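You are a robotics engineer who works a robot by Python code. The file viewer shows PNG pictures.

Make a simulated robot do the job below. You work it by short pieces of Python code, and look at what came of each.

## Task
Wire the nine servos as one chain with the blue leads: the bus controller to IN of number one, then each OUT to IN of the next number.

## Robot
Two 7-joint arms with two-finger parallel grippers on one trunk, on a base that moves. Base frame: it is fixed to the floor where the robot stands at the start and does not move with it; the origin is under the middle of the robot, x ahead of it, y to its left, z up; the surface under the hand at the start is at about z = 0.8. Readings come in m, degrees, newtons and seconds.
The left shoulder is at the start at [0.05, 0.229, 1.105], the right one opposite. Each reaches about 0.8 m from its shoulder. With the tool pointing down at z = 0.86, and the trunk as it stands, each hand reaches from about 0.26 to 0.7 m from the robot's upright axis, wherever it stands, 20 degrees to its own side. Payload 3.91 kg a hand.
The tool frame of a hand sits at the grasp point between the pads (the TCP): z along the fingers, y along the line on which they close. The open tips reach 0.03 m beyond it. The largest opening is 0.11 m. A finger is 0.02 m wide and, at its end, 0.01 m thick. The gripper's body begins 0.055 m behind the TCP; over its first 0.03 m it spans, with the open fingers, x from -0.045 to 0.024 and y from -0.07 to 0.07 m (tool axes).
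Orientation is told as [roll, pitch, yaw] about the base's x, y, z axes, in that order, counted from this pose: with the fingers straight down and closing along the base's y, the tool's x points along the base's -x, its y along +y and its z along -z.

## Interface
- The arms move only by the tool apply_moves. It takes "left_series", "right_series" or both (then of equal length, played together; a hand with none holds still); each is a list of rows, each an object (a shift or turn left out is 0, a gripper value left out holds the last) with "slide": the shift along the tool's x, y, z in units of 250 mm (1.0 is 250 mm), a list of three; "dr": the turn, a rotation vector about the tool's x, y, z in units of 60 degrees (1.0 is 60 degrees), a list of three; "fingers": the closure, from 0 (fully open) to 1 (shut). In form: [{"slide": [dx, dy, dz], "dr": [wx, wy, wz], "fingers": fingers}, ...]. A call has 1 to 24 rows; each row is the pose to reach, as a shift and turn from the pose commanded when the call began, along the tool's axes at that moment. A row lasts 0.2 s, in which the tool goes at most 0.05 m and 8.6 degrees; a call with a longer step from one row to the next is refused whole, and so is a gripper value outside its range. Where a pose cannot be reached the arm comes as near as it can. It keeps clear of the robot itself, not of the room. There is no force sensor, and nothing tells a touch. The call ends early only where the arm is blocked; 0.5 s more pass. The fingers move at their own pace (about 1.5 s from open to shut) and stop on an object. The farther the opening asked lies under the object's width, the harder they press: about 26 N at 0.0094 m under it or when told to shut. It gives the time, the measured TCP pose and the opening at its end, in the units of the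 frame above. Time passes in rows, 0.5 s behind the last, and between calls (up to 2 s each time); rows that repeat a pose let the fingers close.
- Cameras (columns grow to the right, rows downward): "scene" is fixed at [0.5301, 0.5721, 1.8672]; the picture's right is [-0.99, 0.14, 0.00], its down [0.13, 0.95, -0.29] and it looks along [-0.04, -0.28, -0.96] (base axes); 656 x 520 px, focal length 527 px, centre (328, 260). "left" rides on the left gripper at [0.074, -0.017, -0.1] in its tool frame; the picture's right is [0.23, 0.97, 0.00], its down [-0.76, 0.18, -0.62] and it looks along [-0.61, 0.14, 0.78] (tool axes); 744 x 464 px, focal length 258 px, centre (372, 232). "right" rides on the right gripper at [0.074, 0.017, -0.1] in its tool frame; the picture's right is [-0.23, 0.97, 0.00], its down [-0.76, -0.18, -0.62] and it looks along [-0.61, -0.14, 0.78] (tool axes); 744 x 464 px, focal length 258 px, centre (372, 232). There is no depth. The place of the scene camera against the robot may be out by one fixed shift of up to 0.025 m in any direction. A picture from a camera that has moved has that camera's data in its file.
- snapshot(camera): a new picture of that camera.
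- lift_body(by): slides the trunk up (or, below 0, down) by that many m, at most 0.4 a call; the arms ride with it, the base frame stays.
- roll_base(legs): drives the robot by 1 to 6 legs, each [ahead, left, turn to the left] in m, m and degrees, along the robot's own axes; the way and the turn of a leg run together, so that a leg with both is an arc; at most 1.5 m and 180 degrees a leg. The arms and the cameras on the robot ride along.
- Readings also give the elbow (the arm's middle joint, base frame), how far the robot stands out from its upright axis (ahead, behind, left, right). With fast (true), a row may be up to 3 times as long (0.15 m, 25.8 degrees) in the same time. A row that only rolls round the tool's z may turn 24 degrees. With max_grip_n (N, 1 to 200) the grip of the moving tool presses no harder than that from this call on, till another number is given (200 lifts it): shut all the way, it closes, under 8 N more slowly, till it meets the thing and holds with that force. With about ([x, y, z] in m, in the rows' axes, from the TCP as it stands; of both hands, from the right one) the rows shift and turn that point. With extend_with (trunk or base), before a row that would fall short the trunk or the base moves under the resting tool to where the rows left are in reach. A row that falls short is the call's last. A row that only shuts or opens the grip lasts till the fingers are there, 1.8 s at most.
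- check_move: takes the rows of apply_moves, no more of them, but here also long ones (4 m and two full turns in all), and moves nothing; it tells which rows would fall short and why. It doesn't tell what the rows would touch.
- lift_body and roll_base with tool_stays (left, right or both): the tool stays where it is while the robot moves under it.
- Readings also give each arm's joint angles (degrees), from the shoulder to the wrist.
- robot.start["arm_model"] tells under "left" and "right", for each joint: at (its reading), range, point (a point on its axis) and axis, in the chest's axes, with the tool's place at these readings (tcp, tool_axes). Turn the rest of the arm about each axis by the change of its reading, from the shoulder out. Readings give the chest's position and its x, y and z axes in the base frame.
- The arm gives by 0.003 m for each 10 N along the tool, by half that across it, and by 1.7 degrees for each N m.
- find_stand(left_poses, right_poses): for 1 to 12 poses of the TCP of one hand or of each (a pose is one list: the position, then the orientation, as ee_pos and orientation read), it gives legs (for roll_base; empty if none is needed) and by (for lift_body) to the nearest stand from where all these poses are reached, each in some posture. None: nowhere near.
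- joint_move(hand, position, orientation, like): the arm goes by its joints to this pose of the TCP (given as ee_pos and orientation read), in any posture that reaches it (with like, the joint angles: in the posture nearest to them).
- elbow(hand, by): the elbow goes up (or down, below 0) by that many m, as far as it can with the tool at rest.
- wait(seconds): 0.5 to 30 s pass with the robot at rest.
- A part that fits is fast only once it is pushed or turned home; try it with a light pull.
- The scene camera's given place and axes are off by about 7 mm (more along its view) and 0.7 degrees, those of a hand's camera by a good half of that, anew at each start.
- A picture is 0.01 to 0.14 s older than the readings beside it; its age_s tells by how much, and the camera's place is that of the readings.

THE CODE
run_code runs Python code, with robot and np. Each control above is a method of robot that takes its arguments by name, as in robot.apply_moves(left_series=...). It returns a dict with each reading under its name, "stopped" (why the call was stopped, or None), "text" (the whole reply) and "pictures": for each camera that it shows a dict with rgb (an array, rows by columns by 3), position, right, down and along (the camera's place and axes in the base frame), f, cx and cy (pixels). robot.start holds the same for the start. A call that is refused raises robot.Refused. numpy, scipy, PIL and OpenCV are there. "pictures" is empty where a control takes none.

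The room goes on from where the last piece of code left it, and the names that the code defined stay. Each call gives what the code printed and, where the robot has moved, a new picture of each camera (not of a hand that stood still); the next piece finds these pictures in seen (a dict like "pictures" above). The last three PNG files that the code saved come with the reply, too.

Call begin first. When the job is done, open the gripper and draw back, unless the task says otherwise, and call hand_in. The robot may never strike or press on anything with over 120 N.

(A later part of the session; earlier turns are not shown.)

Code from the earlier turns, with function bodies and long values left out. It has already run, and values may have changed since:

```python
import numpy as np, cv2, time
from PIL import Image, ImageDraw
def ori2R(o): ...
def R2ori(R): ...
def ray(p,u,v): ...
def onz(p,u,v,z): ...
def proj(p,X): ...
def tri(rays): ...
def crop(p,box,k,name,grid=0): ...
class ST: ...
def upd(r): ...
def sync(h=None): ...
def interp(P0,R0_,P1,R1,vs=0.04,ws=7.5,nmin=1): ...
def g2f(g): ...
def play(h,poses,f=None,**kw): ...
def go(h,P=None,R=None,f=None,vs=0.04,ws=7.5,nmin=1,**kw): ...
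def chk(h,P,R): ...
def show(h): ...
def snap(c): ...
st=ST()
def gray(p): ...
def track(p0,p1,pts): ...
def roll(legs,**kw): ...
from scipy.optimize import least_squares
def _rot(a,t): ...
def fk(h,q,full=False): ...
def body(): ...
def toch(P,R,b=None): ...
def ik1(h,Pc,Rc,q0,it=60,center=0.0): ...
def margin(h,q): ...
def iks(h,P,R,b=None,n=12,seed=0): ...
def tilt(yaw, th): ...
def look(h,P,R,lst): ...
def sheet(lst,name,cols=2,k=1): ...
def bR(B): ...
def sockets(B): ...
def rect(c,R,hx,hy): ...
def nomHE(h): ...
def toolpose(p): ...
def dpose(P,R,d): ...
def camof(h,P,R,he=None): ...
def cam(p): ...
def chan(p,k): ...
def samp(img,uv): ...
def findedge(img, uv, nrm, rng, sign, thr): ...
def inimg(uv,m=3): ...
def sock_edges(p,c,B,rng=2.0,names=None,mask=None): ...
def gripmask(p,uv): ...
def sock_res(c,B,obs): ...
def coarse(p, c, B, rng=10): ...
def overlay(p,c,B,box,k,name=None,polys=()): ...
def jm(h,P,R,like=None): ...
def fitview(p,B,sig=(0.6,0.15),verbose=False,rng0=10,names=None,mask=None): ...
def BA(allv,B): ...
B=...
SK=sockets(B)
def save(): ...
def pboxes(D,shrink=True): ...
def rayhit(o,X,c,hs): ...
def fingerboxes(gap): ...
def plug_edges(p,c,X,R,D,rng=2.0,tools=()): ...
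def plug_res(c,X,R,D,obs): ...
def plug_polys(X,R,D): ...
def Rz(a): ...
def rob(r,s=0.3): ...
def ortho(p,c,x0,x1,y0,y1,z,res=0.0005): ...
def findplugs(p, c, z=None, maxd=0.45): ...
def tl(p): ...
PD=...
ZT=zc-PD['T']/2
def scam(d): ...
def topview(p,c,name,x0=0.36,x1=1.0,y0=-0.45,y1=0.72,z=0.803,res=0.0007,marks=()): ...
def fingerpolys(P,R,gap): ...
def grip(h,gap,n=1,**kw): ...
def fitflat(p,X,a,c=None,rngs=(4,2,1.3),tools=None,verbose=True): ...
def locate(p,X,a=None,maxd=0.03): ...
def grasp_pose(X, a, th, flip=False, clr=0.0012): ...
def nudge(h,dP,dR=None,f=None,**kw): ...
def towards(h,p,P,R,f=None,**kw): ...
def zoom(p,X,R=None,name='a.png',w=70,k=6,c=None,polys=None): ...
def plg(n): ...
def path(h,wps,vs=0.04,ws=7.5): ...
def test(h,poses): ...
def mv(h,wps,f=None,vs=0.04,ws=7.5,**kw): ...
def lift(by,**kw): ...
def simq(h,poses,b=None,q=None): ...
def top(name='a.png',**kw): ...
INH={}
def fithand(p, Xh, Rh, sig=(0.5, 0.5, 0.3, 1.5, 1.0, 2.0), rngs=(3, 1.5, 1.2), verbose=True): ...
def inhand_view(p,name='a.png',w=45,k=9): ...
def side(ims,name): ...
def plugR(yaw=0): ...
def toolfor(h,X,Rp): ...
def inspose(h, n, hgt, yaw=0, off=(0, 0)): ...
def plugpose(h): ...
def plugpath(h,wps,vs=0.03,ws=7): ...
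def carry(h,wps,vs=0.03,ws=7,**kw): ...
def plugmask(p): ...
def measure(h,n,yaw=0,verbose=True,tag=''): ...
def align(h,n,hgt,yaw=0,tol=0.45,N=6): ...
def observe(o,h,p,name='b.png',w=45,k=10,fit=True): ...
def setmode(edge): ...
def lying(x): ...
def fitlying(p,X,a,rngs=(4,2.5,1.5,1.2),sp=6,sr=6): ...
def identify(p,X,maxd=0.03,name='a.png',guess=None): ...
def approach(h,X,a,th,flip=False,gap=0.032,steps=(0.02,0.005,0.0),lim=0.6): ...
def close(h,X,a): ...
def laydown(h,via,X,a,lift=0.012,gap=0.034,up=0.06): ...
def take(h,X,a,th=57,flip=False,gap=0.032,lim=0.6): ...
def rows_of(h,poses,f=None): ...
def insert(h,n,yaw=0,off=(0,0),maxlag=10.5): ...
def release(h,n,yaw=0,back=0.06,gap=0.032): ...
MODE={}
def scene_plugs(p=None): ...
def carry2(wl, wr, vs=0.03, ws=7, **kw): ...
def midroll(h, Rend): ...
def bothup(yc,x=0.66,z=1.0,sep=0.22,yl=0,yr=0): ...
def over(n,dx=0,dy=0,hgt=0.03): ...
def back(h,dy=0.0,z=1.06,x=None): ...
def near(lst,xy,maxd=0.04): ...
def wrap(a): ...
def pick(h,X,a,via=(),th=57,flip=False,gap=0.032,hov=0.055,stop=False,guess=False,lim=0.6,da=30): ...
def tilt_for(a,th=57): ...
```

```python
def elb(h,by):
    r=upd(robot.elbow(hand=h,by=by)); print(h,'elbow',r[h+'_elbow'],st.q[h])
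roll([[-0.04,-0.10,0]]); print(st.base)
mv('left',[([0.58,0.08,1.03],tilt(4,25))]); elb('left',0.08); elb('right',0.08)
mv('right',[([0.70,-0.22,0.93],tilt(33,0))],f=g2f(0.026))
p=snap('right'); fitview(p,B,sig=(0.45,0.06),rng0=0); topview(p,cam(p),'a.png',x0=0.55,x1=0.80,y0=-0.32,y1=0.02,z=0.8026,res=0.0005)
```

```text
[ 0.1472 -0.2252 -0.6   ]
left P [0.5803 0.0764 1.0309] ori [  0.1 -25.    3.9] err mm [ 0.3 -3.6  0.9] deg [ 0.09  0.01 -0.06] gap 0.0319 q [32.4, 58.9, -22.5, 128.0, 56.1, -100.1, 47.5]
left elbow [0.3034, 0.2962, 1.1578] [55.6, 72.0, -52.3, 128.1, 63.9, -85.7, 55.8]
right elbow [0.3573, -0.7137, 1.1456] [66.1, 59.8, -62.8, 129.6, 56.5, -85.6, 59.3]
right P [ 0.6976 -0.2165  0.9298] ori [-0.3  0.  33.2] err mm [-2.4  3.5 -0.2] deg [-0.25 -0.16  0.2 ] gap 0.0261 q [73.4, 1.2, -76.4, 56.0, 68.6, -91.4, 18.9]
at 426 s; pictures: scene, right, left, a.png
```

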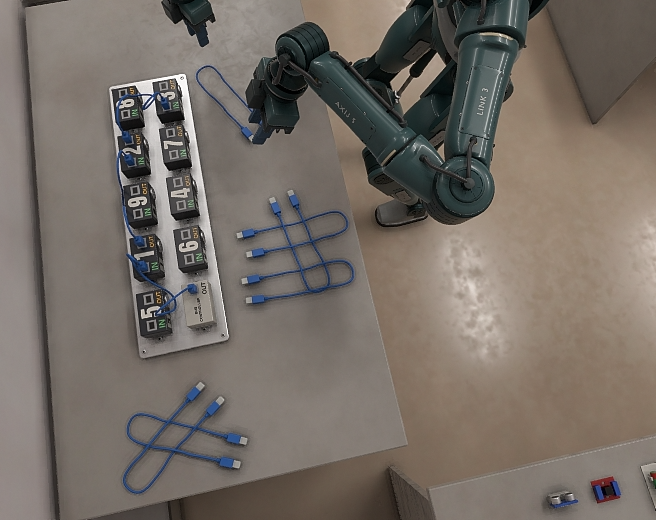

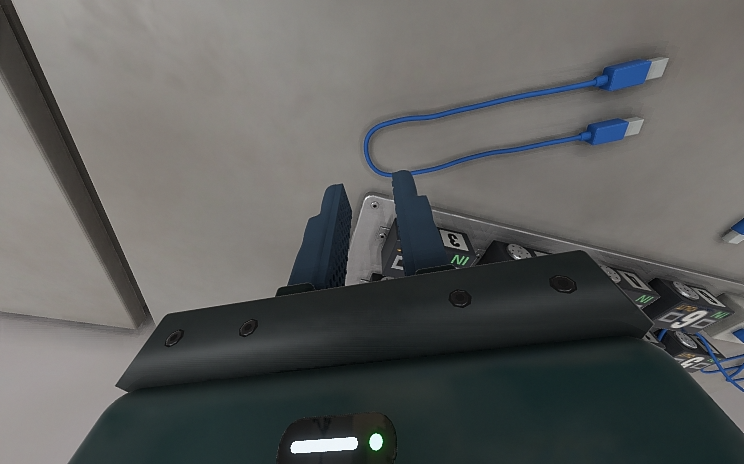

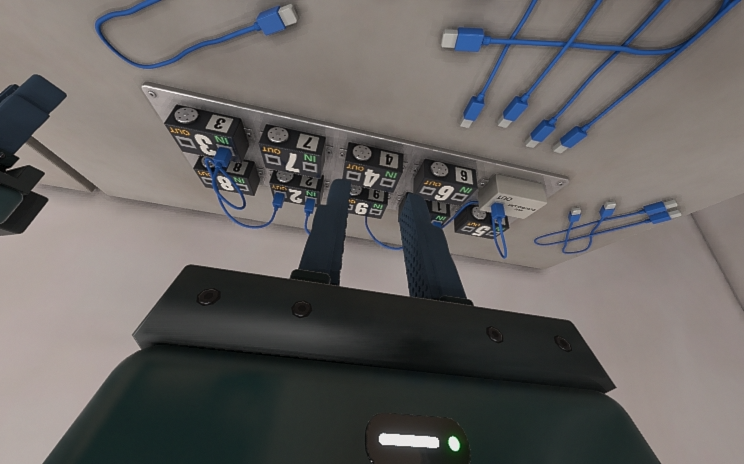

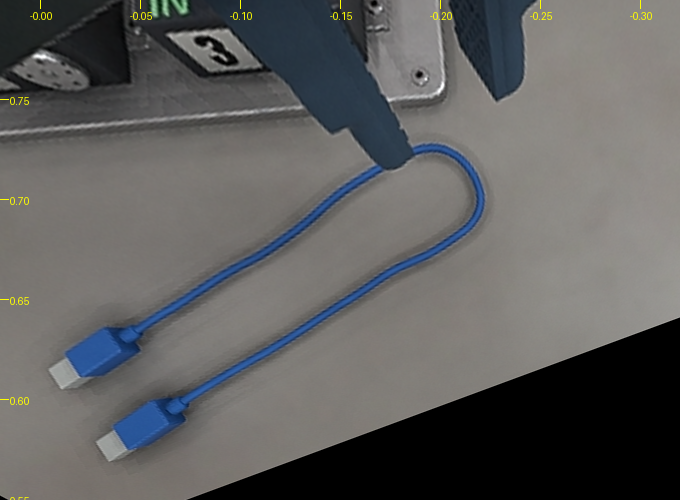

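```python
def settle(h,P,R=None,tol=0.001,N=3):
    R=st.cmd[h][1] if R is None else R
    for k in range(N):
        p=snap(h); e=toolpose(p)[0]-P
        if np.abs(e).max()<tol: break
        nudge(h,-e)
    return p
def pinch(h,xy,yaw,via=(),z=None):
    z=ZT+0.0308 if z is None else z
    R=tilt(yaw,0); P=np.array([xy[0],xy[1],z]); mv(h,list(via)+[(P+[0,0,0.05],R),(P+[0,0,0.006],R)],f=g2f(0.024)); settle(h,P+[0,0,0.005],N=1); settle(h,P); grip(h,0.0015); print('gap',st.gap[h])
pinch('right',(0.714,-0.214),33)
z=st.cmd['right'][0][2]+0.004
mv('right',[([0.714,-0.216,z],None),([0.64,-0.28,z],tilt(10,0)),([0.52,-0.31,z],tilt(-25,0))],vs=0.02)
grip('right',0.024); nudge('right',np.array([0,0,0.08]))
mv('right',[([0.56,-0.42,1.0],tilt(40,0))]); mv('left',[([0.58,0.16,1.05],None)])
p=top('b.png',x0=0.42,x1=0.80,y0=-0.45,y1=0.2,res=0.001,z=0.806); sp=scene_plugs(p); print([q for q in sp if q[0][1]<0.05])
```

```text
right P [ 0.7141 -0.2158  0.8386] ori [-0.3  0.2 33.2] err mm [ 0.1 -1.8  1.2] deg [-0.36  0.    0.2 ] gap 0.0239 q [67.5, -7.2, -79.3, 34.9, 66.0, -79.4, 8.6]
gap 0.003
right P [ 0.52   -0.3104  0.8379] ori [  0.1   0.1 -25. ] err mm [ 0.  -0.4  2.2] deg [ 0.13  0.05 -0.  ] gap 0.003 q [49.6, 29.8, -76.9, 107.3, 54.5, -91.8, 97.3]
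right P [ 0.5585 -0.4188  0.9994] ori [ 0.  -0.2 40. ] err mm [-1.5  1.2 -0.6] deg [ 0.13 -0.15 -0.  ] gap 0.0241 q [69.0, 48.1, -67.5, 115.2, 79.9, -101.5, 22.9]
left P [0.5797 0.1602 1.0522] ori [ -0.1 -25.    4. ] err mm [-0.3  0.2  2.2] deg [-0.09 -0.01 -0.04] gap 0.0319 q [53.8, 85.3, -48.3, 121.6, 74.4, -76.9, 40.7]
[(array([ 0.64 , -0.141,  0.807]), 64), (array([ 0.589, -0.117,  0.807]), 60)]
at 438 s; pictures: scene, right, left, b.png
```

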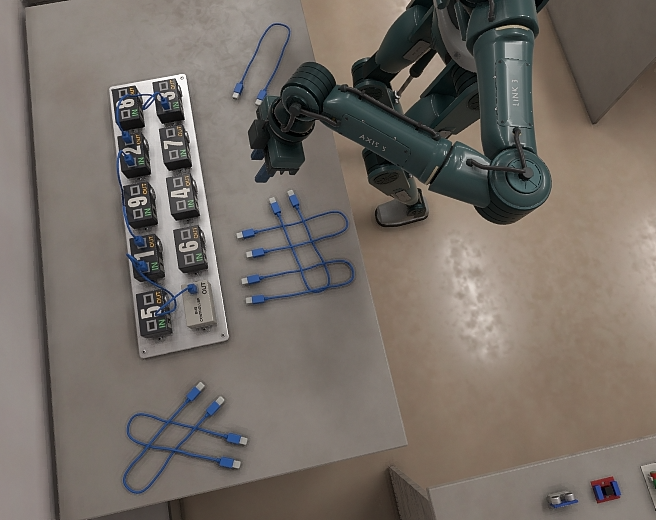

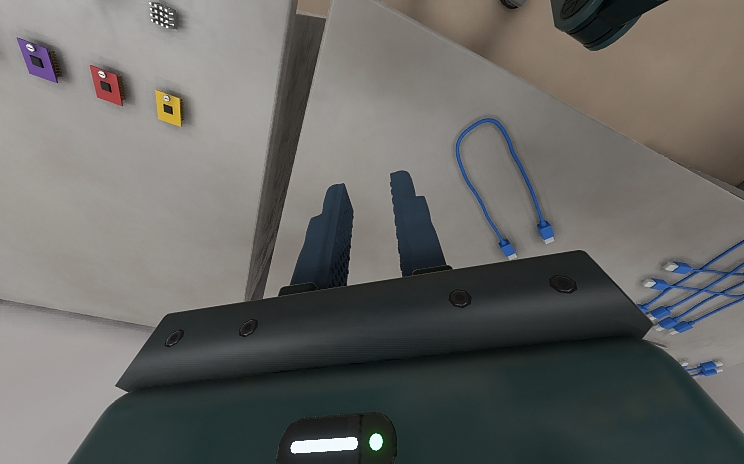

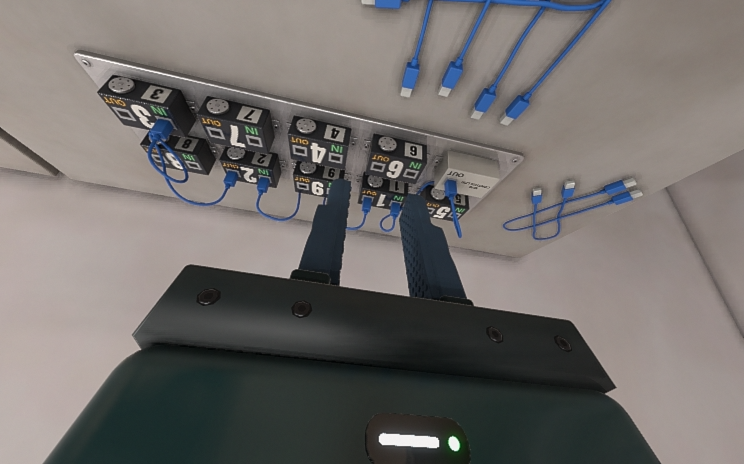

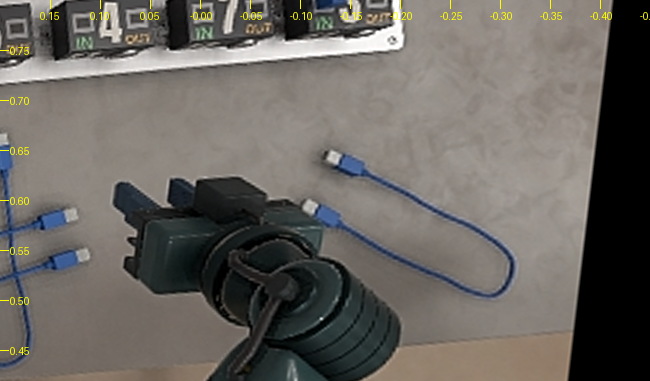

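```python
X,a=pick('right',[0.64,-0.141],62,th=0,flip=False,gap=0.03)
p=laydown('right',[(0.70,-0.22,25)],[0.73,-0.335],-10)
X,a=pick('right',[0.589,-0.117],60,th=0,flip=False,gap=0.03)
p=laydown('right',[(0.66,-0.17,30)],[0.70,-0.225],5)
mv('right',[([0.62,-0.42,1.0],tilt(90,0)),([0.62,-0.42,1.0],tilt(150,-20))])
roll([[0.0,-0.09,0.6]]); print(st.base)
p=top('b.png',x0=0.42,x1=0.80,y0=-0.45,y1=0.2,res=0.001,z=0.806); sp=scene_plugs(p); print([q for q in sp if q[0][1]<0.05])
```

```text
right P [ 0.631  -0.1508  0.8859] ori [-0.4  0.2 62. ] err mm [-3.4  0.8 -1.7] deg [-0.36 -0.26  0.  ] gap 0.0299 q [67.8, -4.4, -81.1, 62.0, 65.3, -88.8, 2.5]
flat [ 638.8 -137.9   65.5    1.4   -3.1] rms 0.23 n 48
edge [ 638.5 -139.2   63.6    2.8    5.6] rms 0.31 n 38
grasp err [ 0.5 -0.8  1.4] plug (array([ 638.1, -138.3,   65.7,    0.7,   -2.4]), 0.26, 57)
gap 0.014 fit (array([ 638.3, -138. ,   66.5,    0.1,   -0. ]), 0.17, 18) in tool [-11.8   0.9  27.3] angle -89.7
right P [ 0.7192 -0.3334  0.8493] ori [  0.2  -0.3 -10.1] err mm [1.  0.5 0.6] deg [-0.   -0.23 -0.1 ] gap 0.014 q [63.8, 13.5, -71.9, 56.1, 62.6, -84.5, 49.4]
right P [ 0.5828 -0.1277  0.8875] ori [-0.4  0.1 60.1] err mm [-0.2 -0.3 -0.1] deg [-0.29 -0.3   0.1 ] gap 0.03 q [66.3, -4.4, -83.2, 71.4, 64.6, -90.4, 13.8]
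flat [ 588.8 -113.    64.9    1.4   -2. ] rms 0.23 n 48
edge [ 587.9 -114.4   64.4   -9.1    6.5] rms 0.29 n 35
grasp err [-0.5  0.9  0.5] plug (array([ 589.4, -114.6,   64.9,    0.5,   -3.4]), 0.36, 57)
gap 0.0141 fit None in tool [-11.2  -2.4  27.8] angle -89.9
right P [ 0.6888 -0.2231  0.8478] ori [ 0.  -0.4  5. ] err mm [ 0.2  0.6 -1.3] deg [-0.2  -0.38 -0.  ] gap 0.0142 q [64.8, 0.7, -77.2, 52.4, 62.4, -83.7, 45.0]
right P [ 0.6198 -0.4202  0.9986] ori [  0.1  20.2 150.2] err mm [-0.2 -0.2 -1.4] deg [-0.18 -0.13  0.17] gap 0.034 q [79.1, 44.1, -82.6, 112.7, 62.7, -95.3, -84.0]
[ 0.1476 -0.3156  0.    ]
[(array([ 0.731, -0.338,  0.807]), 348), (array([ 0.703, -0.225,  0.807]), 4)]
at 467 s; pictures: scene, right, left, a.png, b.png
```

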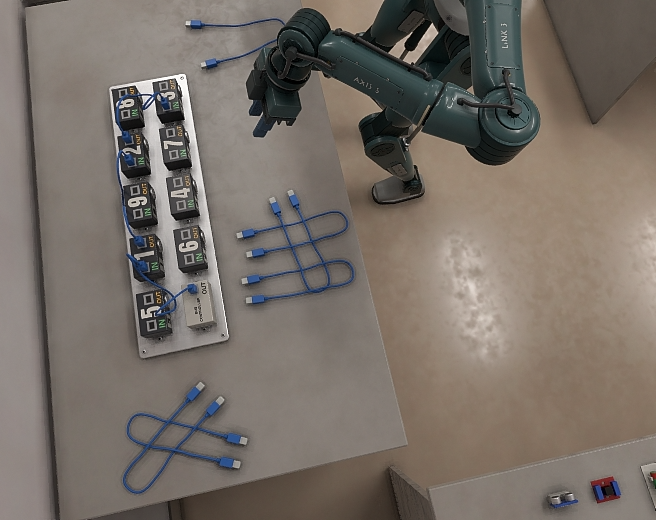

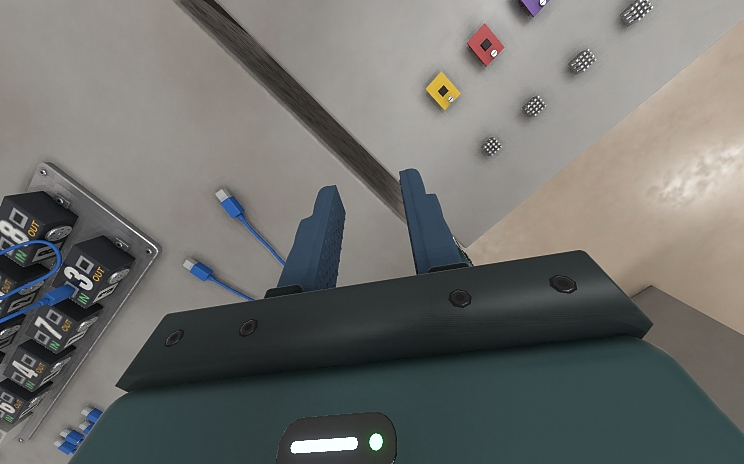

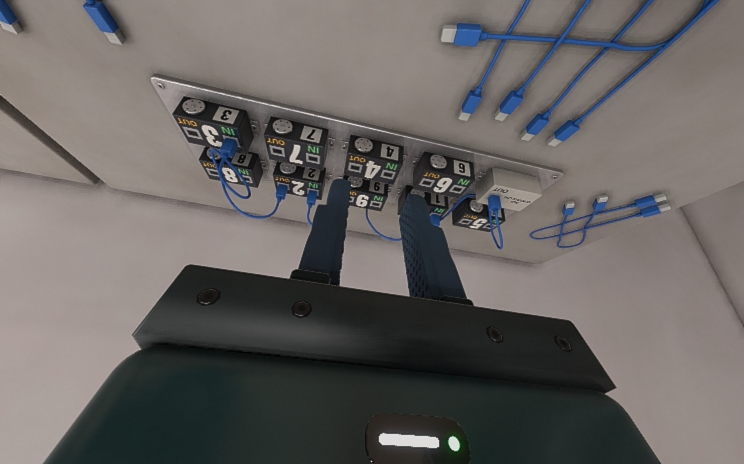

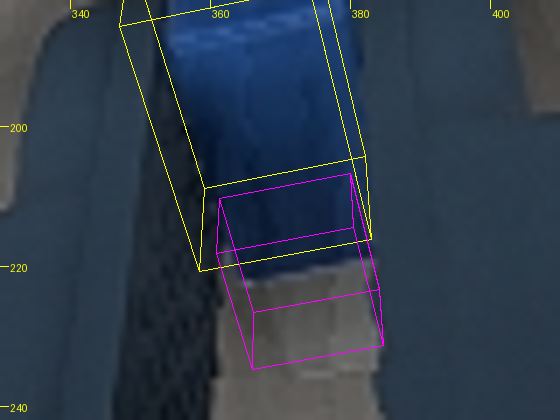

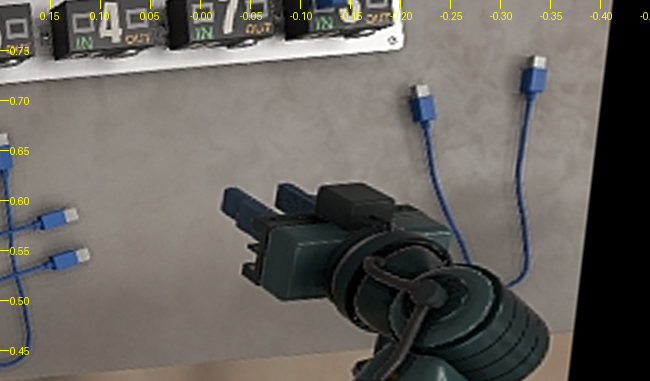

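```python
lib18=r'''
def close(h,X,a,p0=None):
    play(h,[st.cmd[h]],1.0); p=snap(h); P,R=toolpose(p)
    if p0 is not None:
        P0,R0_=toolpose(p0); Xh=R0_.T@(X-P0); Xh[1]=0.0003 if h=='right' else -0.0001
        P=np.array([P[0],P[1],(P[2]+P0[2])/2]); p['fit']=(P,R); X=P+R@Xh
    r=fitlying(p,X,a,(3,1.5,1.2),sp=1.5,sr=0.5)
    x=r[0] if r is not None and r[1]<0.6 else np.array([X[0]*1e3,X[1]*1e3,a,0,0])
    X,Rp=lying(x); Xh,Rh=R.T@(X-P),R.T@Rp
    y=np.array([0,np.sign(Rh[1,1]),0.]); ax=Rh[:,0]*[1,0,1]; ax/=np.linalg.norm(ax); INH[h]=(Xh,np.array([ax,y,np.cross(ax,y)]).T); st.ref[h]=p
    print('gap',st.gap[h],'fit',None if r is None else (x.round(1),round(r[1],2),r[2]),'in tool',(Xh*1e3).round(1),'angle',np.degrees(np.arctan2(ax[0],ax[2])).round(1))
    return p
def take(h,X,a,th=57,flip=False,gap=0.032,lim=0.6):
    p0,X,a=approach(h,X,a,th,flip,gap,lim=lim); p=close(h,X,a,p0)
    e=st.gap[h]<0.013
    if not 0.0105<st.gap[h]<0.0148: inhand_view(p,'a.png',w=40,k=7); raise RuntimeError('odd gap')
    if e!=st.edge: print('MODE WRONG'); setmode(e); p=close(h,X,a,p0)
    MODE[h]=e; inhand_view(p,'a.png',w=40,k=6); return X,a
'''
open('lib18.py','w').write(lib18); exec(lib18)
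X,a=pick('right',[0.731,-0.338],-8,via=[([0.65,-0.42,0.97],tilt(178,-45))]); i2=Image.open('a.png').copy()
carry('right',[(X+[0,0,0.02],None),([0.71,-0.40,0.85],Rz(15))])
mv('left',[([0.58,-0.02,1.0],tilt(-90,0)),([0.62,-0.15,0.97],tilt(190,-45))],f=g2f(0.032))
p=snap('left'); X,a=identify(p,[0.703,-0.225],name=None)
X,a=pick('left',X,a); side([Image.open('a.png'),i2],'a.png')
carry('left',[(X+[0,0,0.05],None)])
bothup(-0.31,x=0.67,z=1.0,sep=0.23)
```

```text
right P [ 0.6987 -0.3349  0.8798] ori [  0.1  57.1 172.1] err mm [ 1.6 -1.7 -1.7] deg [-0.07 -0.09  0.02] gap 0.0319 q [64.9, 13.1, -100.5, 88.1, 6.8, -80.5, -77.2]
flat [ 731.  -335.8  350.4   -0.5    0.7] rms 0.14 n 48
edge [ 729.4 -336.1  349.5  -10.3   -8.3] rms 0.45 n 42
grasp err [ 1.1  0.8 -1.1] plug (array([ 729.6, -336.1,  350.5,    1.3,    2.8]), 0.24, 56)
gap 0.0141 fit (array([ 731. , -335.9,  350.8,    0.5,    0.1]), 0.17, 30) in tool [ 3.1  0.7 39.5] angle 32.6
right P [ 0.6762 -0.4113  0.8686] ori [   0.2   57.3 -164.8] err mm [ 0.1 -2.9 -0.1] deg [-0.13  0.06  0.03] gap 0.0141 q [69.2, 36.0, -109.7, 103.8, -3.2, -53.8, -80.8]
left P [ 0.6221 -0.1518  0.9712] ori [   0.1   45.1 -170.1] err mm [ 2.1 -1.8  1.2] deg [-0.05 -0.11 -0.17] gap 0.0319 q [67.9, 44.1, -86.7, 124.8, 24.9, -89.4, -89.1]
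Traceback (most recent call last):
  File "code67", line 25, in <module>
    p=snap('left'); X,a=identify(p,[0.703,-0.225],name=None)
                        ~~~~~~~~^^^^^^^^^^^^^^^^^^^^^^^^^^^^
RuntimeError: no plug near
at 482 s; pictures: scene, right, left, a.png
```

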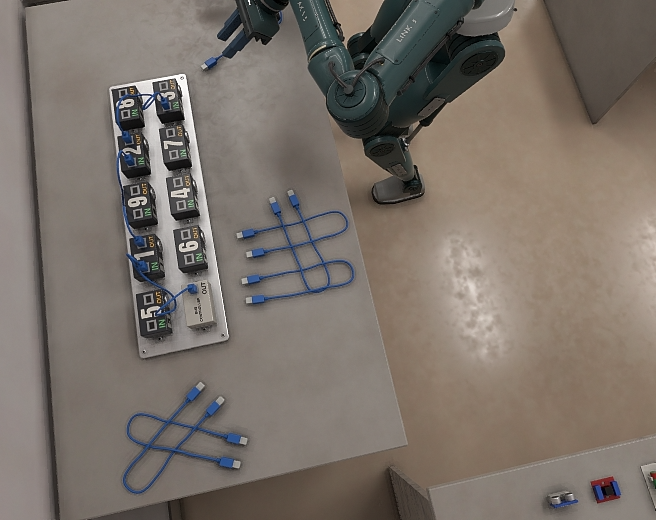

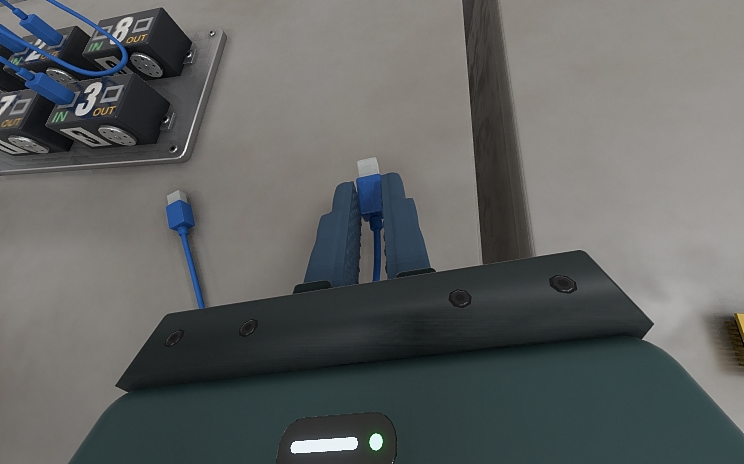

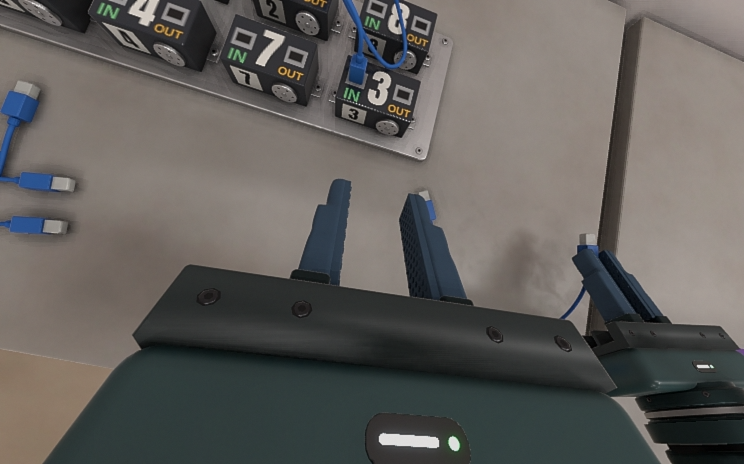

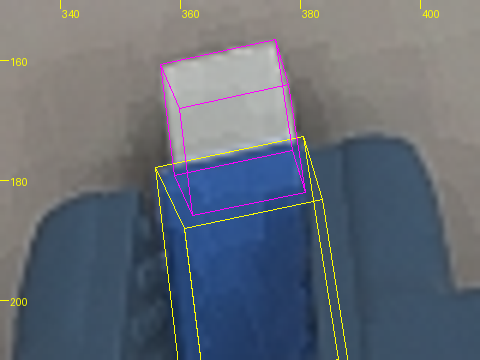

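```python
p=snap('right'); X,a=identify(p,[0.703,-0.225],name=None)
X,a=pick('left',X,a)
carry('left',[(X+[0,0,0.05],None)])
bothup(-0.31,x=0.67,z=1.0,sep=0.23)
```

```text
flat [ 702.3 -220.6   34.1    1.5    0.1] rms 0.13 n 42
edge [ 702.7 -222.1   31.6   -1.    -3. ] rms 0.25 n 37
left P [ 0.6741 -0.2396  0.8857] ori [   0.    57.3 -145.7] err mm [0.2 0.1 4.2] deg [ 0.17 -0.25  0.2 ] gap 0.0319 q [59.4, 10.8, -92.3, 85.9, 7.3, -103.2, -69.4]
flat [ 701.6 -217.7   32.1    0.1    1.6] rms 0.18 n 37
edge [ 700.3 -218.    31.    -0.    17.5] rms 0.45 n 32
grasp err [ 0.6  0.2 -0.4] plug (array([ 701.3, -218.4,   32.1,    1.8,   -5.1]), 0.36, 55)
gap 0.0139 fit (array([ 700.9, -218.4,   33.4,    1.1,   -0. ]), 0.19, 28) in tool [ 2.4 -0.1 38.9] angle 32.3
left P [ 0.6774 -0.2358  0.8782] ori [  -0.2   56.6 -147.1] err mm [4.6 1.  1.6] deg [-0.17  0.27  0.42] gap 0.0139 q [59.3, 11.8, -93.0, 85.9, 7.5, -100.9, -69.5]
left P [ 0.6546 -0.1971  1.0348] ori [ -0.2 -32.1   5.3] err mm [ 3.3 -0.6  0.7] deg [-0.19  0.18  0.37] gap 0.0139 q [41.5, 10.5, -32.5, 112.1, 12.9, -115.4, 41.0]
right P [ 0.6505 -0.4261  1.0336] ori [  0.2 -32.6   4.9] err mm [-0.9  1.1 -1.3] deg [0.17 0.02 0.19] gap 0.0142 q [54.3, 28.5, -50.1, 114.4, 37.5, -101.9, 53.1]
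at 494 s; pictures: scene, right, left, a.png
```

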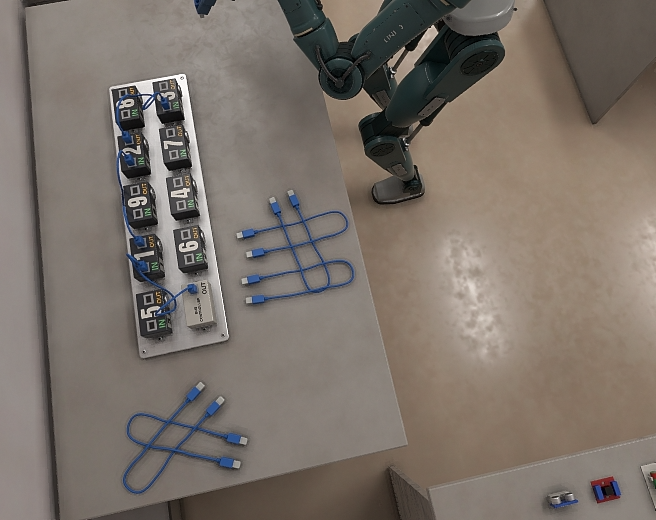

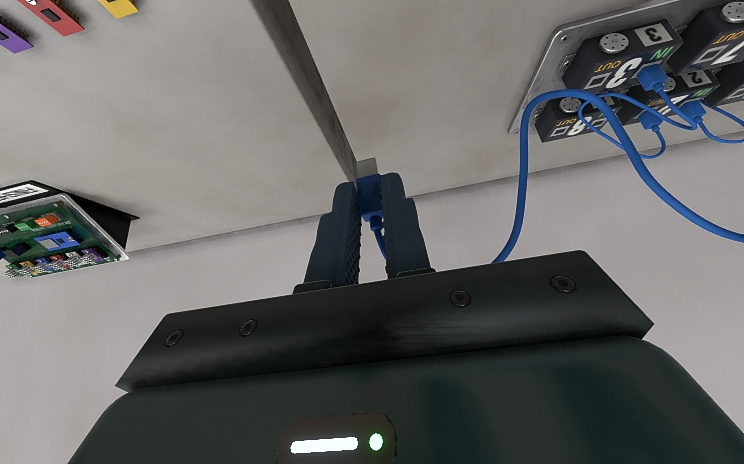

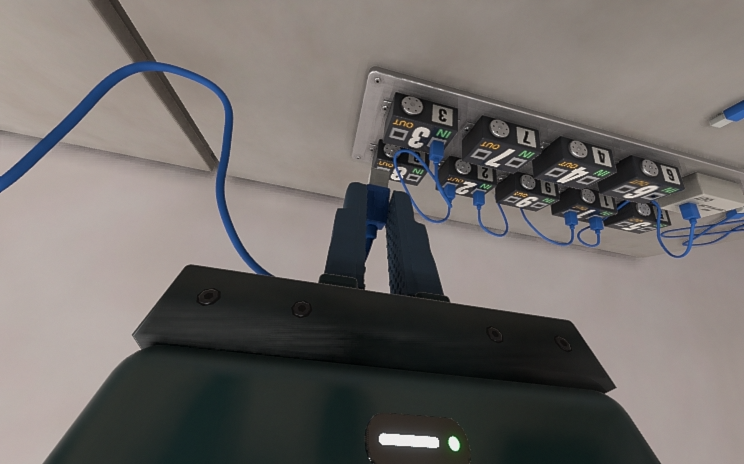

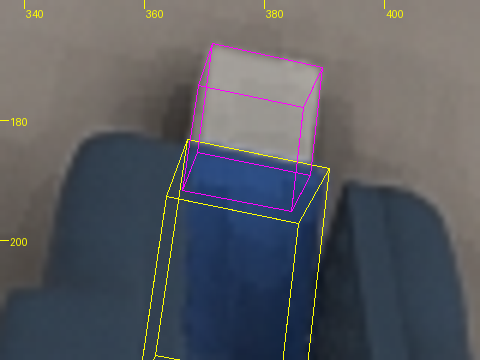

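```python
elb('left',0.10); elb('right',0.05)
carry2([([0.66,-0.18,1.03],plugR(0))],[([0.66,-0.44,1.03],plugR(0))])
roll([[0.01,0.30,0]]); print(st.base)
carry2([(over('4i',0.01,0,0.14),plugR(0)),(over('4i',0.01,0,0.04),None),(over('4i',0,0,0.02),None)],[(over('3o',0.01,0,0.14),plugR(0)),(over('3o',0.01,0,0.04),None),(over('3o',0,0,0.02),None)])
```

```text
left elbow [0.4503, 0.0542, 1.087] [62.3, 29.6, -59.8, 112.1, 40.1, -102.4, 67.6]
right elbow [0.442, -0.6998, 1.1004] [64.3, 34.3, -62.4, 114.5, 45.0, -94.8, 61.1]
left P [ 0.6437 -0.182   1.0631] ori [  0.  -32.2   4.9] err mm [ 2.4 -0.5 -1. ] deg [-0.01  0.1   0.08] gap 0.0139 q [64.0, 31.8, -56.3, 115.4, 43.9, -106.1, 66.7]
right P [ 0.6403 -0.4443  1.065 ] ori [  0.1 -32.7   5.1] err mm [-1.1 -2.1  0.1] deg [ 0.09 -0.09  0.33] gap 0.0142 q [66.1, 37.0, -58.9, 117.9, 49.4, -98.2, 60.4]
[ 0.1583 -0.0112  0.4   ]
left P [0.7481 0.1338 0.9117] ori [  0.1 -32.5   4.7] err mm [-1.2  0.9 -1.2] deg [ 0.1  -0.2  -0.07] gap 0.0139 q [54.2, 28.0, -62.8, 88.1, 31.7, -77.7, 56.5]
right P [ 0.7748 -0.1525  0.9146] ori [ -0.2 -32.9   4.9] err mm [ 1.5 -2.1  0.9] deg [-0.14 -0.31 -0.03] gap 0.0142 q [58.1, 27.8, -65.3, 82.2, 38.0, -70.1, 46.1]
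at 503 s; pictures: scene, right, left
```

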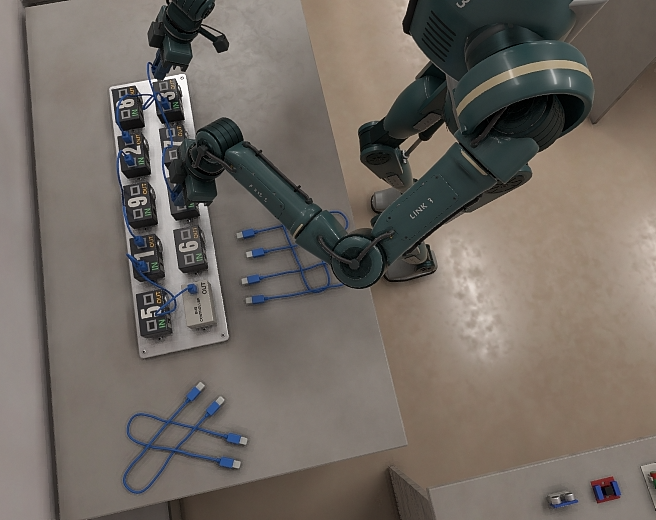

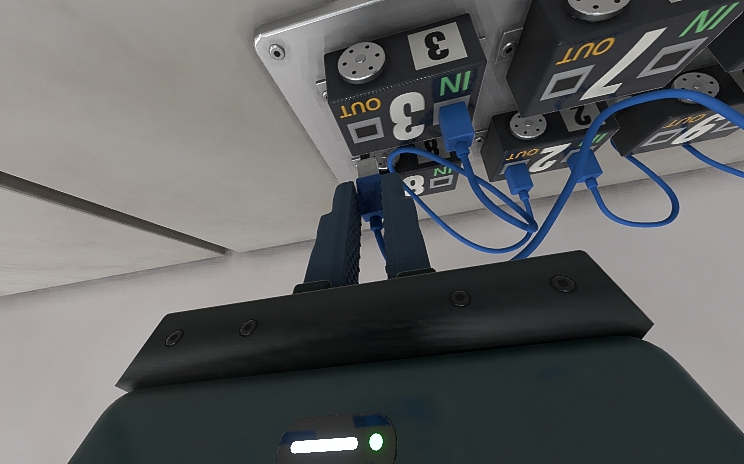

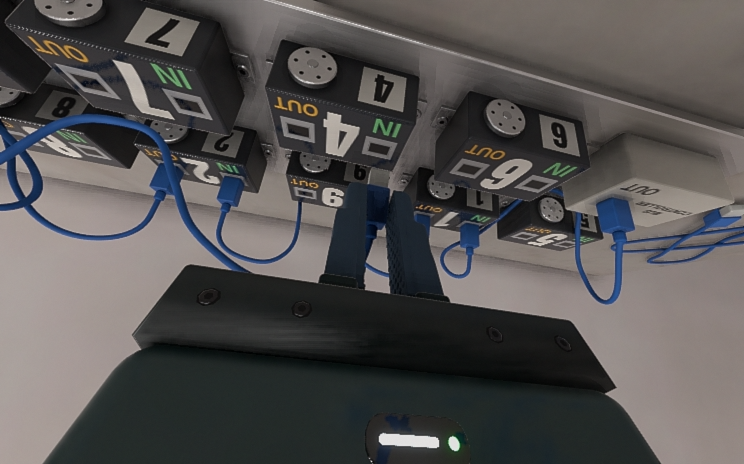

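```python
setmode(MODE['right']); p=insert('right','3o',0); grip('right',0.032)
setmode(MODE['left']); p=insert('left','4i',0)
release('right','3o'); i2=Image.open('a.png').copy(); release('left','4i'); side([Image.open('a.png'),i2],'a.png')
back('left',0.10); back('right',-0.05)
```

```text
aligned [ 0.71 -0.    4.31] [-0.1 -0.2 -0.1] n 242
in hand d [ 0.01  0.27  0.05 -0.38 -0.11  0.14] n 28 rms 0.17
push (cmd z, x, y, z) [(1.8, -0.1, -0.0, 1.2), (-0.7, -0.7, 0.1, -0.5), (-3.2, -0.6, 0.3, -1.8), (-5.7, -0.8, 0.2, -3.0), (-8.2, -0.5, 0.3, -5.5), (-10.2, -0.5, 0.3, -6.3), (-12.2, -0.6, 0.4, -6.8), (-14.2, -0.4, 0.5, -7.7), (-16.2, -0.5, 0.6, -11.4)]
home [ -0.61   0.56 -11.84] under pull [ -0.56   0.6  -11.92]
aligned [ 0.16 -0.12  3.54] [ 0.1  0.3 -0.1] n 383
in hand d [ 0.11  0.04  0.05  0.48 -0.46 -0.02] n 24 rms 0.17
push (cmd z, x, y, z) [(1.0, 0.1, -1.2, 1.5), (-1.5, -0.1, -0.1, -0.5), (-4.0, -0.2, 0.2, -1.8), (-6.5, -0.1, 0.2, -2.9), (-9.0, -0.2, 0.2, -5.5), (-11.0, -0.2, 0.2, -5.6), (-13.0, -0.2, 0.1, -6.3), (-15.0, -0.2, 0.1, -7.1), (-17.0, -0.2, 0.1, -7.8), (-19.0, -0.3, 0.2, -11.5)]
home [ -0.26   0.19 -11.6 ] under pull [ -0.37   0.25 -11.59]
left P [0.6008 0.2296 1.0584] ori [  0.  -32.2   5. ] err mm [ 2.6  0.5 -1.6] deg [ 0.01 -0.13  0.07] gap 0.0321 q [53.5, 56.5, -45.8, 130.8, 52.5, -98.3, 62.1]
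right P [ 0.6016 -0.202   1.0593] ori [  0.5 -33.1   4.6] err mm [ 3.3  0.  -0.7] deg [ 0.25 -0.39 -0.11] gap 0.0319 q [60.6, 51.8, -54.0, 131.1, 53.6, -95.6, 60.9]
at 528 s; pictures: scene, right, left, a.png
```

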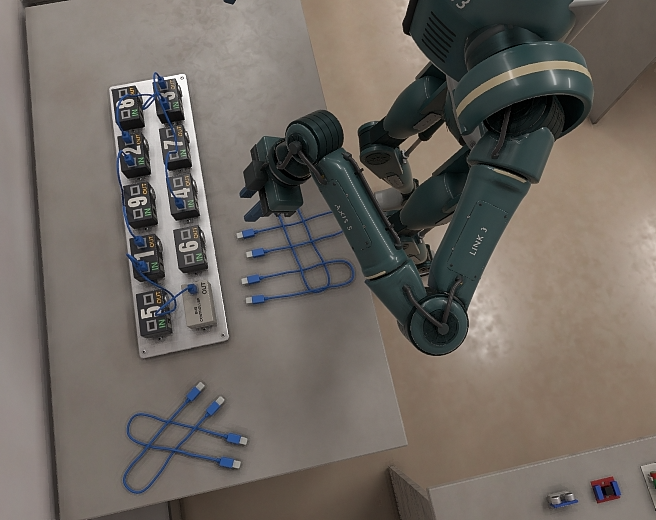

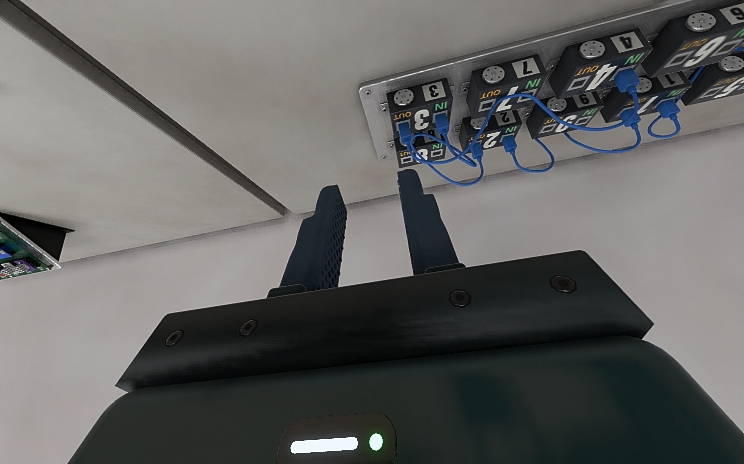

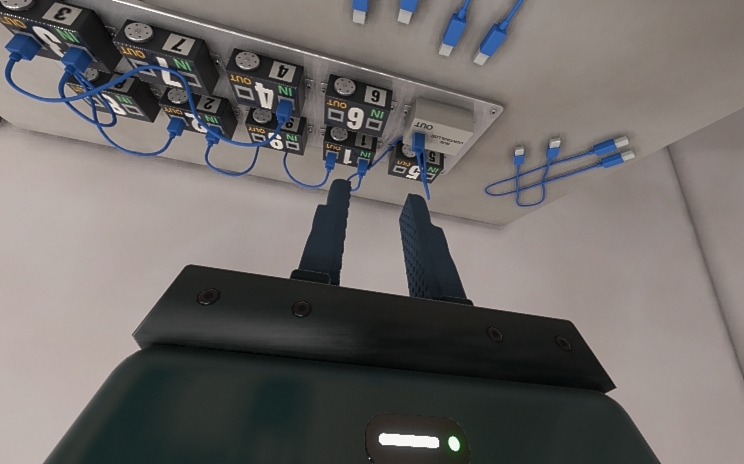

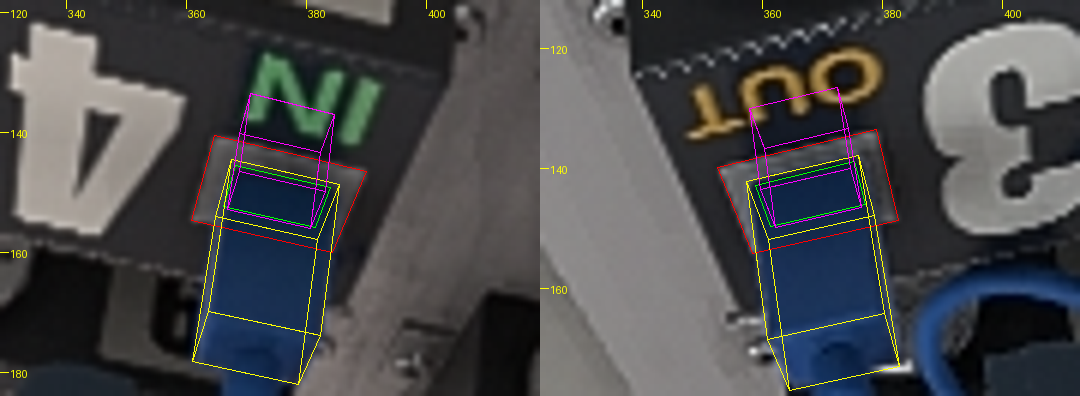

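```python
lib19=r'''
def seat(h,n,yaw,z,e,maxlag=9.6):
    # z: commanded tip height (mm); push on until the depth stops changing
    log=[]
    for k in range(6):
        dz=min(2.0,z-(e[2]-maxlag))
        if dz<0.4: break
        nudge(h,np.array([0,0,-dz*1e-3])); z-=dz; p=measure(h,n,yaw,verbose=False); e=p['e']; log.append((round(float(z),1),round(float(e[2]),2)))
    e0=e
    nudge(h,np.array([0,0,(e0[2]+3.5-z)*1e-3])); p2=measure(h,n,yaw,verbose=False); e1=p2['e']
    nudge(h,np.array([0,0,-0.0045])); print(n,'seat',log,'home',e0.round(2),'under pull',e1.round(2))
    inhand_view(p2,'a.png',w=40,k=6)
    if e1[2]-e0[2]>0.6: raise RuntimeError('came out under pull')
    return p2
def insert(h,n,yaw=0,off=(0,0),maxlag=11.5):
    o=np.array([off[0],off[1]])*1e3; setmode(MODE[h])
    for k in range(7):
        p=measure(h,n,yaw,verbose=False); e=p['e']
        if np.abs(e[:2]-o).max()<0.5 and abs(e[2]-4)<1.5 and np.abs(p['ea']).max()<0.7: break
        if k<6: towards(h,p,*inspose(h,n,0.004,yaw,off),vs=0.012)
    print('aligned',e.round(2),p['ea'].round(1),'n',len(p.get('obs',[]))); r=fithand(p,*INH[h],sig=(1,0.5,0.3,1,1,1))
    if r is not None and (np.abs(r[2][:2]).max()>1.0): inhand_view(p,'a.png'); raise RuntimeError('plug moved in hand')
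    z=e[2]; log=[]
    for k in range(16):
        dz=2.5 if e[2]>-5 else 2.0; lat=-(e[:2]-o)*(0.8 if e[2]>0.5 else 0)
        nudge(h,bR(B)@np.array([lat[0],lat[1],-dz])*1e-3); z-=dz
        p=measure(h,n,yaw,verbose=False); e=p['e']; log.append((round(float(z),1),round(float(e[2]),1)))
        if e[2]<-10.5: break
        if (e[2]>-2.5 and e[2]-z>4.5) or e[2]-z>maxlag:
            print(log,e); inhand_view(p,'a.png'); nudge(h,np.array([0,0,(e[2]-z-1)*1e-3])); raise RuntimeError('blocked at %.1f'%e[2])
    print('push',log)
    return seat(h,n,yaw,z,e)
def reseat(h,n,yaw=0,depth=0.0118):
    P,R=inspose(h,n,-depth,yaw); zt=R[:,2]
    mv(h,[(P-zt*0.14,R),(P-zt*0.06,R)],f=g2f(0.032))
    for b in(0.02,0.004,0,0):
        p=snap(h); fitview(p,B,sig=(0.45,0.06),rng0=0); towards(h,p,P-zt*b,R,vs=0.012)
    p=measure(h,n,yaw); play(h,[st.cmd[h]],1.0); print('gap',st.gap[h]); p=measure(h,n,yaw)
    seat(h,n,yaw,p['e'][2],p['e']); return release(h,n,yaw)
def seated(p,n,verbose=True,tools=None):
    # height of a plugged plug's housing over the socket, from its edges
    setmode(False); c=cam(p); Rp=plugR(0); d=np.array([0,0,0.4]); ps=lambda d:SK[n]+bR(B)@d*1e-3
    for rng in(2,1.3):
        o=[x for x in plug_edges(p,c,ps(d),Rp,PD,rng,tl(p) if tools is None else tools) if x[0]==0]
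        if len(o)<8: return None
        d=least_squares(lambda d:np.r_[rob(plug_res(c,ps(d),Rp,PD,o))/0.3,d[:2]/0.2],d).x
    if verbose: print(n,'housing offset mm',d.round(2),'n',len(o),'rms',plug_res(c,ps(d),Rp,PD,o).std().round(2))
    return d
'''
open('lib19.py','w').write(lib19); exec(lib19)
p=reseat('left','4i'); seated(p,'4i'); i1=Image.open('a.png').copy(); back('left',0.10)
p=reseat('right','3o'); seated(p,'3o'); seated(p,'3i'); side([i1,Image.open('a.png')],'a.png'); back('right',-0.05)
```

```text
left P [0.7173 0.1295 0.9297] ori [  0.2 -32.4   4.6] err mm [-0.1 -0.7 -2.1] deg [ 0.18 -0.09 -0.11] gap 0.0321 q [52.8, 30.4, -61.5, 97.2, 31.2, -83.5, 59.4]
 4i tip mm [  0.23   1.44 -12.12] deg [ 0.1 -0.1 -0. ] n 325 d [ 0.3  0.2 -0.1]
gap 0.014
 4i tip mm [  0.34   0.51 -12.27] deg [ 0.  -0.1 -0. ] n 337 d [0.1 0.9 0.4]
4i seat [(-14.3, -12.27), (-16.3, -12.33), (-18.3, -12.36), (-20.3, -12.73), (-22.3, -12.9)] home [  0.58   0.31 -12.9 ] under pull [  0.38   0.3  -12.81]
4i housing offset mm [-0.05  0.16  0.72] n 31 rms 0.28
left P [0.5985 0.2272 1.0591] ori [ -0.3 -32.7   4.6] err mm [ 0.2 -2.9 -0.9] deg [-0.26 -0.24 -0.2 ] gap 0.0318 q [52.3, 55.9, -44.1, 131.5, 52.1, -98.9, 61.5]
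right P [ 0.7425 -0.1554  0.9341] ori [ -0.3 -32.6   5. ] err mm [ 1.4 -2.3  1.7] deg [-0.25 -0.02  0.02] gap 0.0319 q [56.5, 31.8, -63.7, 92.5, 37.6, -75.6, 49.2]
 3o tip mm [  0.4    0.19 -11.89] deg [ 0.1 -0.   0. ] n 163 d [-0.1  0.2 -0.2]
gap 0.0141
 3o tip mm [  0.58   0.32 -11.89] deg [ 0.1 -0.   0. ] n 169 d [-0.   0.3 -0.3]
3o seat [(-13.9, -11.8), (-15.9, -11.85), (-17.9, -11.73), (-19.9, -11.82), (-21.4, -11.92)] home [  0.61   0.41 -11.92] under pull [  0.48   0.45 -11.93]
3o housing offset mm [0.01 0.14 0.59] n 31 rms 0.14
3i housing offset mm [-0.09  0.26  0.56] n 33 rms 0.16
right P [ 0.5991 -0.2014  1.0607] ori [ -0.2 -32.6   4.8] err mm [0.8 0.3 0.7] deg [-0.29 -0.12 -0.06] gap 0.0316 q [59.8, 51.0, -53.1, 131.3, 53.3, -97.2, 60.8]
at 555 s; pictures: scene, a.png
```

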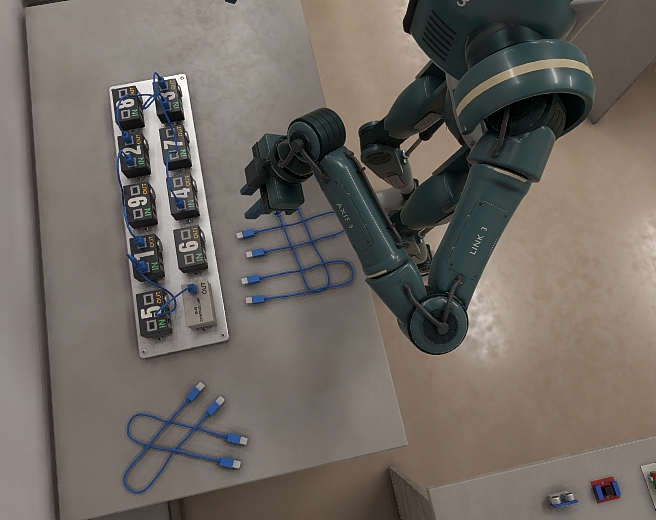

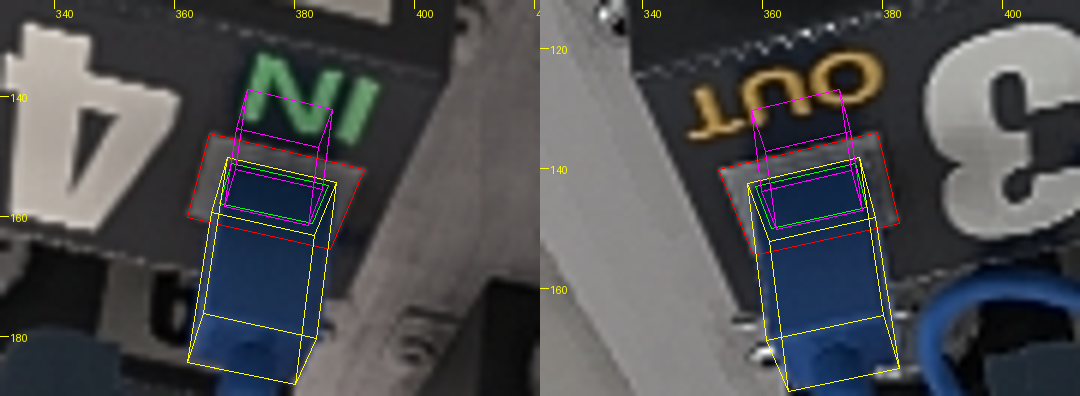

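```python
elb('left',0.05); elb('right',0.05)
roll([[-0.02,0.25,-0.4]]); print(st.base)
mv('right',[([0.56,-0.05,1.03],tilt(0,15))])
X,a=plg('E2'); X,a=pick('left',X,a,th=0,flip=False,gap=0.03)
p=laydown('left',[(0.61,0.35,5,0.06),(0.58,0.44,10,0.06)],[0.60,0.49],10,lift=0.015)
mv('left',[([0.58,0.58,1.03],tilt(0,15))])
X,a=plg('D2'); X,a=pick('right',X,a,th=0,flip=False,gap=0.028)
p=laydown('right',[(0.60,0.235,0,0.08),(0.54,0.20,-20,0.14),(0.50,0.09,-60,0.11)],[0.50,0.0],-75,lift=0.015)
mv('right',[([0.56,-0.12,1.03],tilt(0,15))])
p=top('b.png',x0=0.38,x1=0.80,y0=-0.1,y1=0.6,res=0.0008,z=0.804)
```

```text
left elbow [0.3602, 0.4777, 1.1508] [67.5, 61.4, -61.2, 131.3, 57.1, -91.6, 67.2]
right elbow [0.3956, -0.4862, 1.1661] [74.1, 55.7, -69.8, 131.2, 57.6, -88.7, 66.5]
[0.14  0.237 0.2  ]
right P [ 0.5629 -0.053   1.0301] ori [  0.2 -14.9   0.1] err mm [ 2.9 -3.   0.1] deg [0.19 0.1  0.15] gap 0.0316 q [70.6, 69.7, -66.9, 122.2, 75.5, -87.9, 50.3]
left P [0.6355 0.3388 0.8846] ori [-0.1  0.3  0.1] err mm [ 1.2 -0.3 -3. ] deg [-0.1   0.3  -0.22] gap 0.0301 q [62.4, 23.3, -73.7, 82.5, 64.7, -91.1, 55.3]
flat [646.5 339.2   0.2   0.7   0.5] rms 0.14 n 48
edge [644.2 338.6  -0.5 -13.9  -7.4] rms 0.43 n 40
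grasp err [-0.1  0.2 -0.6] plug (array([646. , 339. ,   0.1,   0.5,   1. ]), 0.23, 56)
gap 0.0137 fit (array([646.2, 339. ,   0. ,   0.4,   0. ]), 0.14, 19) in tool [-12.4  -0.2  25.2] angle -89.6
left P [0.5879 0.4885 0.8477] ori [0.2 0.  9.9] err mm [0.1 0.6 0.8] deg [-0.04 -0.1  -0.1 ] gap 0.0137 q [53.1, 48.3, -71.3, 96.7, 65.3, -83.1, 55.5]
left P [0.5805 0.5814 1.0312] ori [ -0.1 -15.1  -0.2] err mm [0.5 1.4 1.2] deg [-0.1  -0.1  -0.23] gap 0.0336 q [62.3, 71.8, -56.9, 115.5, 75.6, -87.8, 39.8]
right P [0.625  0.242  0.8858] ori [-0.1  0.1  3.6] err mm [-0.1 -0.2 -1.8] deg [-0.11  0.09 -0.13] gap 0.028 q [66.3, 8.7, -80.1, 73.5, 66.1, -89.0, 59.4]
flat [636.7 242.5   4.5   2.7  -1.8] rms 0.17 n 48
edge [635.1 242.1   2.5   4.7   7. ] rms 0.27 n 36
grasp err [ 0.2 -0.6 -1. ] plug (array([637.3, 243.4,   4.4,   2.6,  -1.2]), 0.46, 55)
gap 0.014 fit (array([637.4, 243.3,   3.8,   1.6,   0. ]), 0.18, 21) in tool [-12.    0.4  25.1] angle -88.5
right P [0.4981 0.0121 0.8452] ori [  0.1   0.2 -75. ] err mm [ 1.5  0.7 -2.3] deg [-0.03 -0.24 -0.  ] gap 0.014 q [48.2, 56.2, -75.3, 116.8, 60.6, -81.8, 134.8]
right P [ 0.5599 -0.1169  1.031 ] ori [ -0.1 -14.9  -0. ] err mm [-0.1  3.1  1. ] deg [-0.1   0.1  -0.03] gap 0.0338 q [66.7, 78.6, -63.2, 118.6, 78.4, -84.0, 39.1]
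at 591 s; pictures: scene, right, left, a.png, b.png
```

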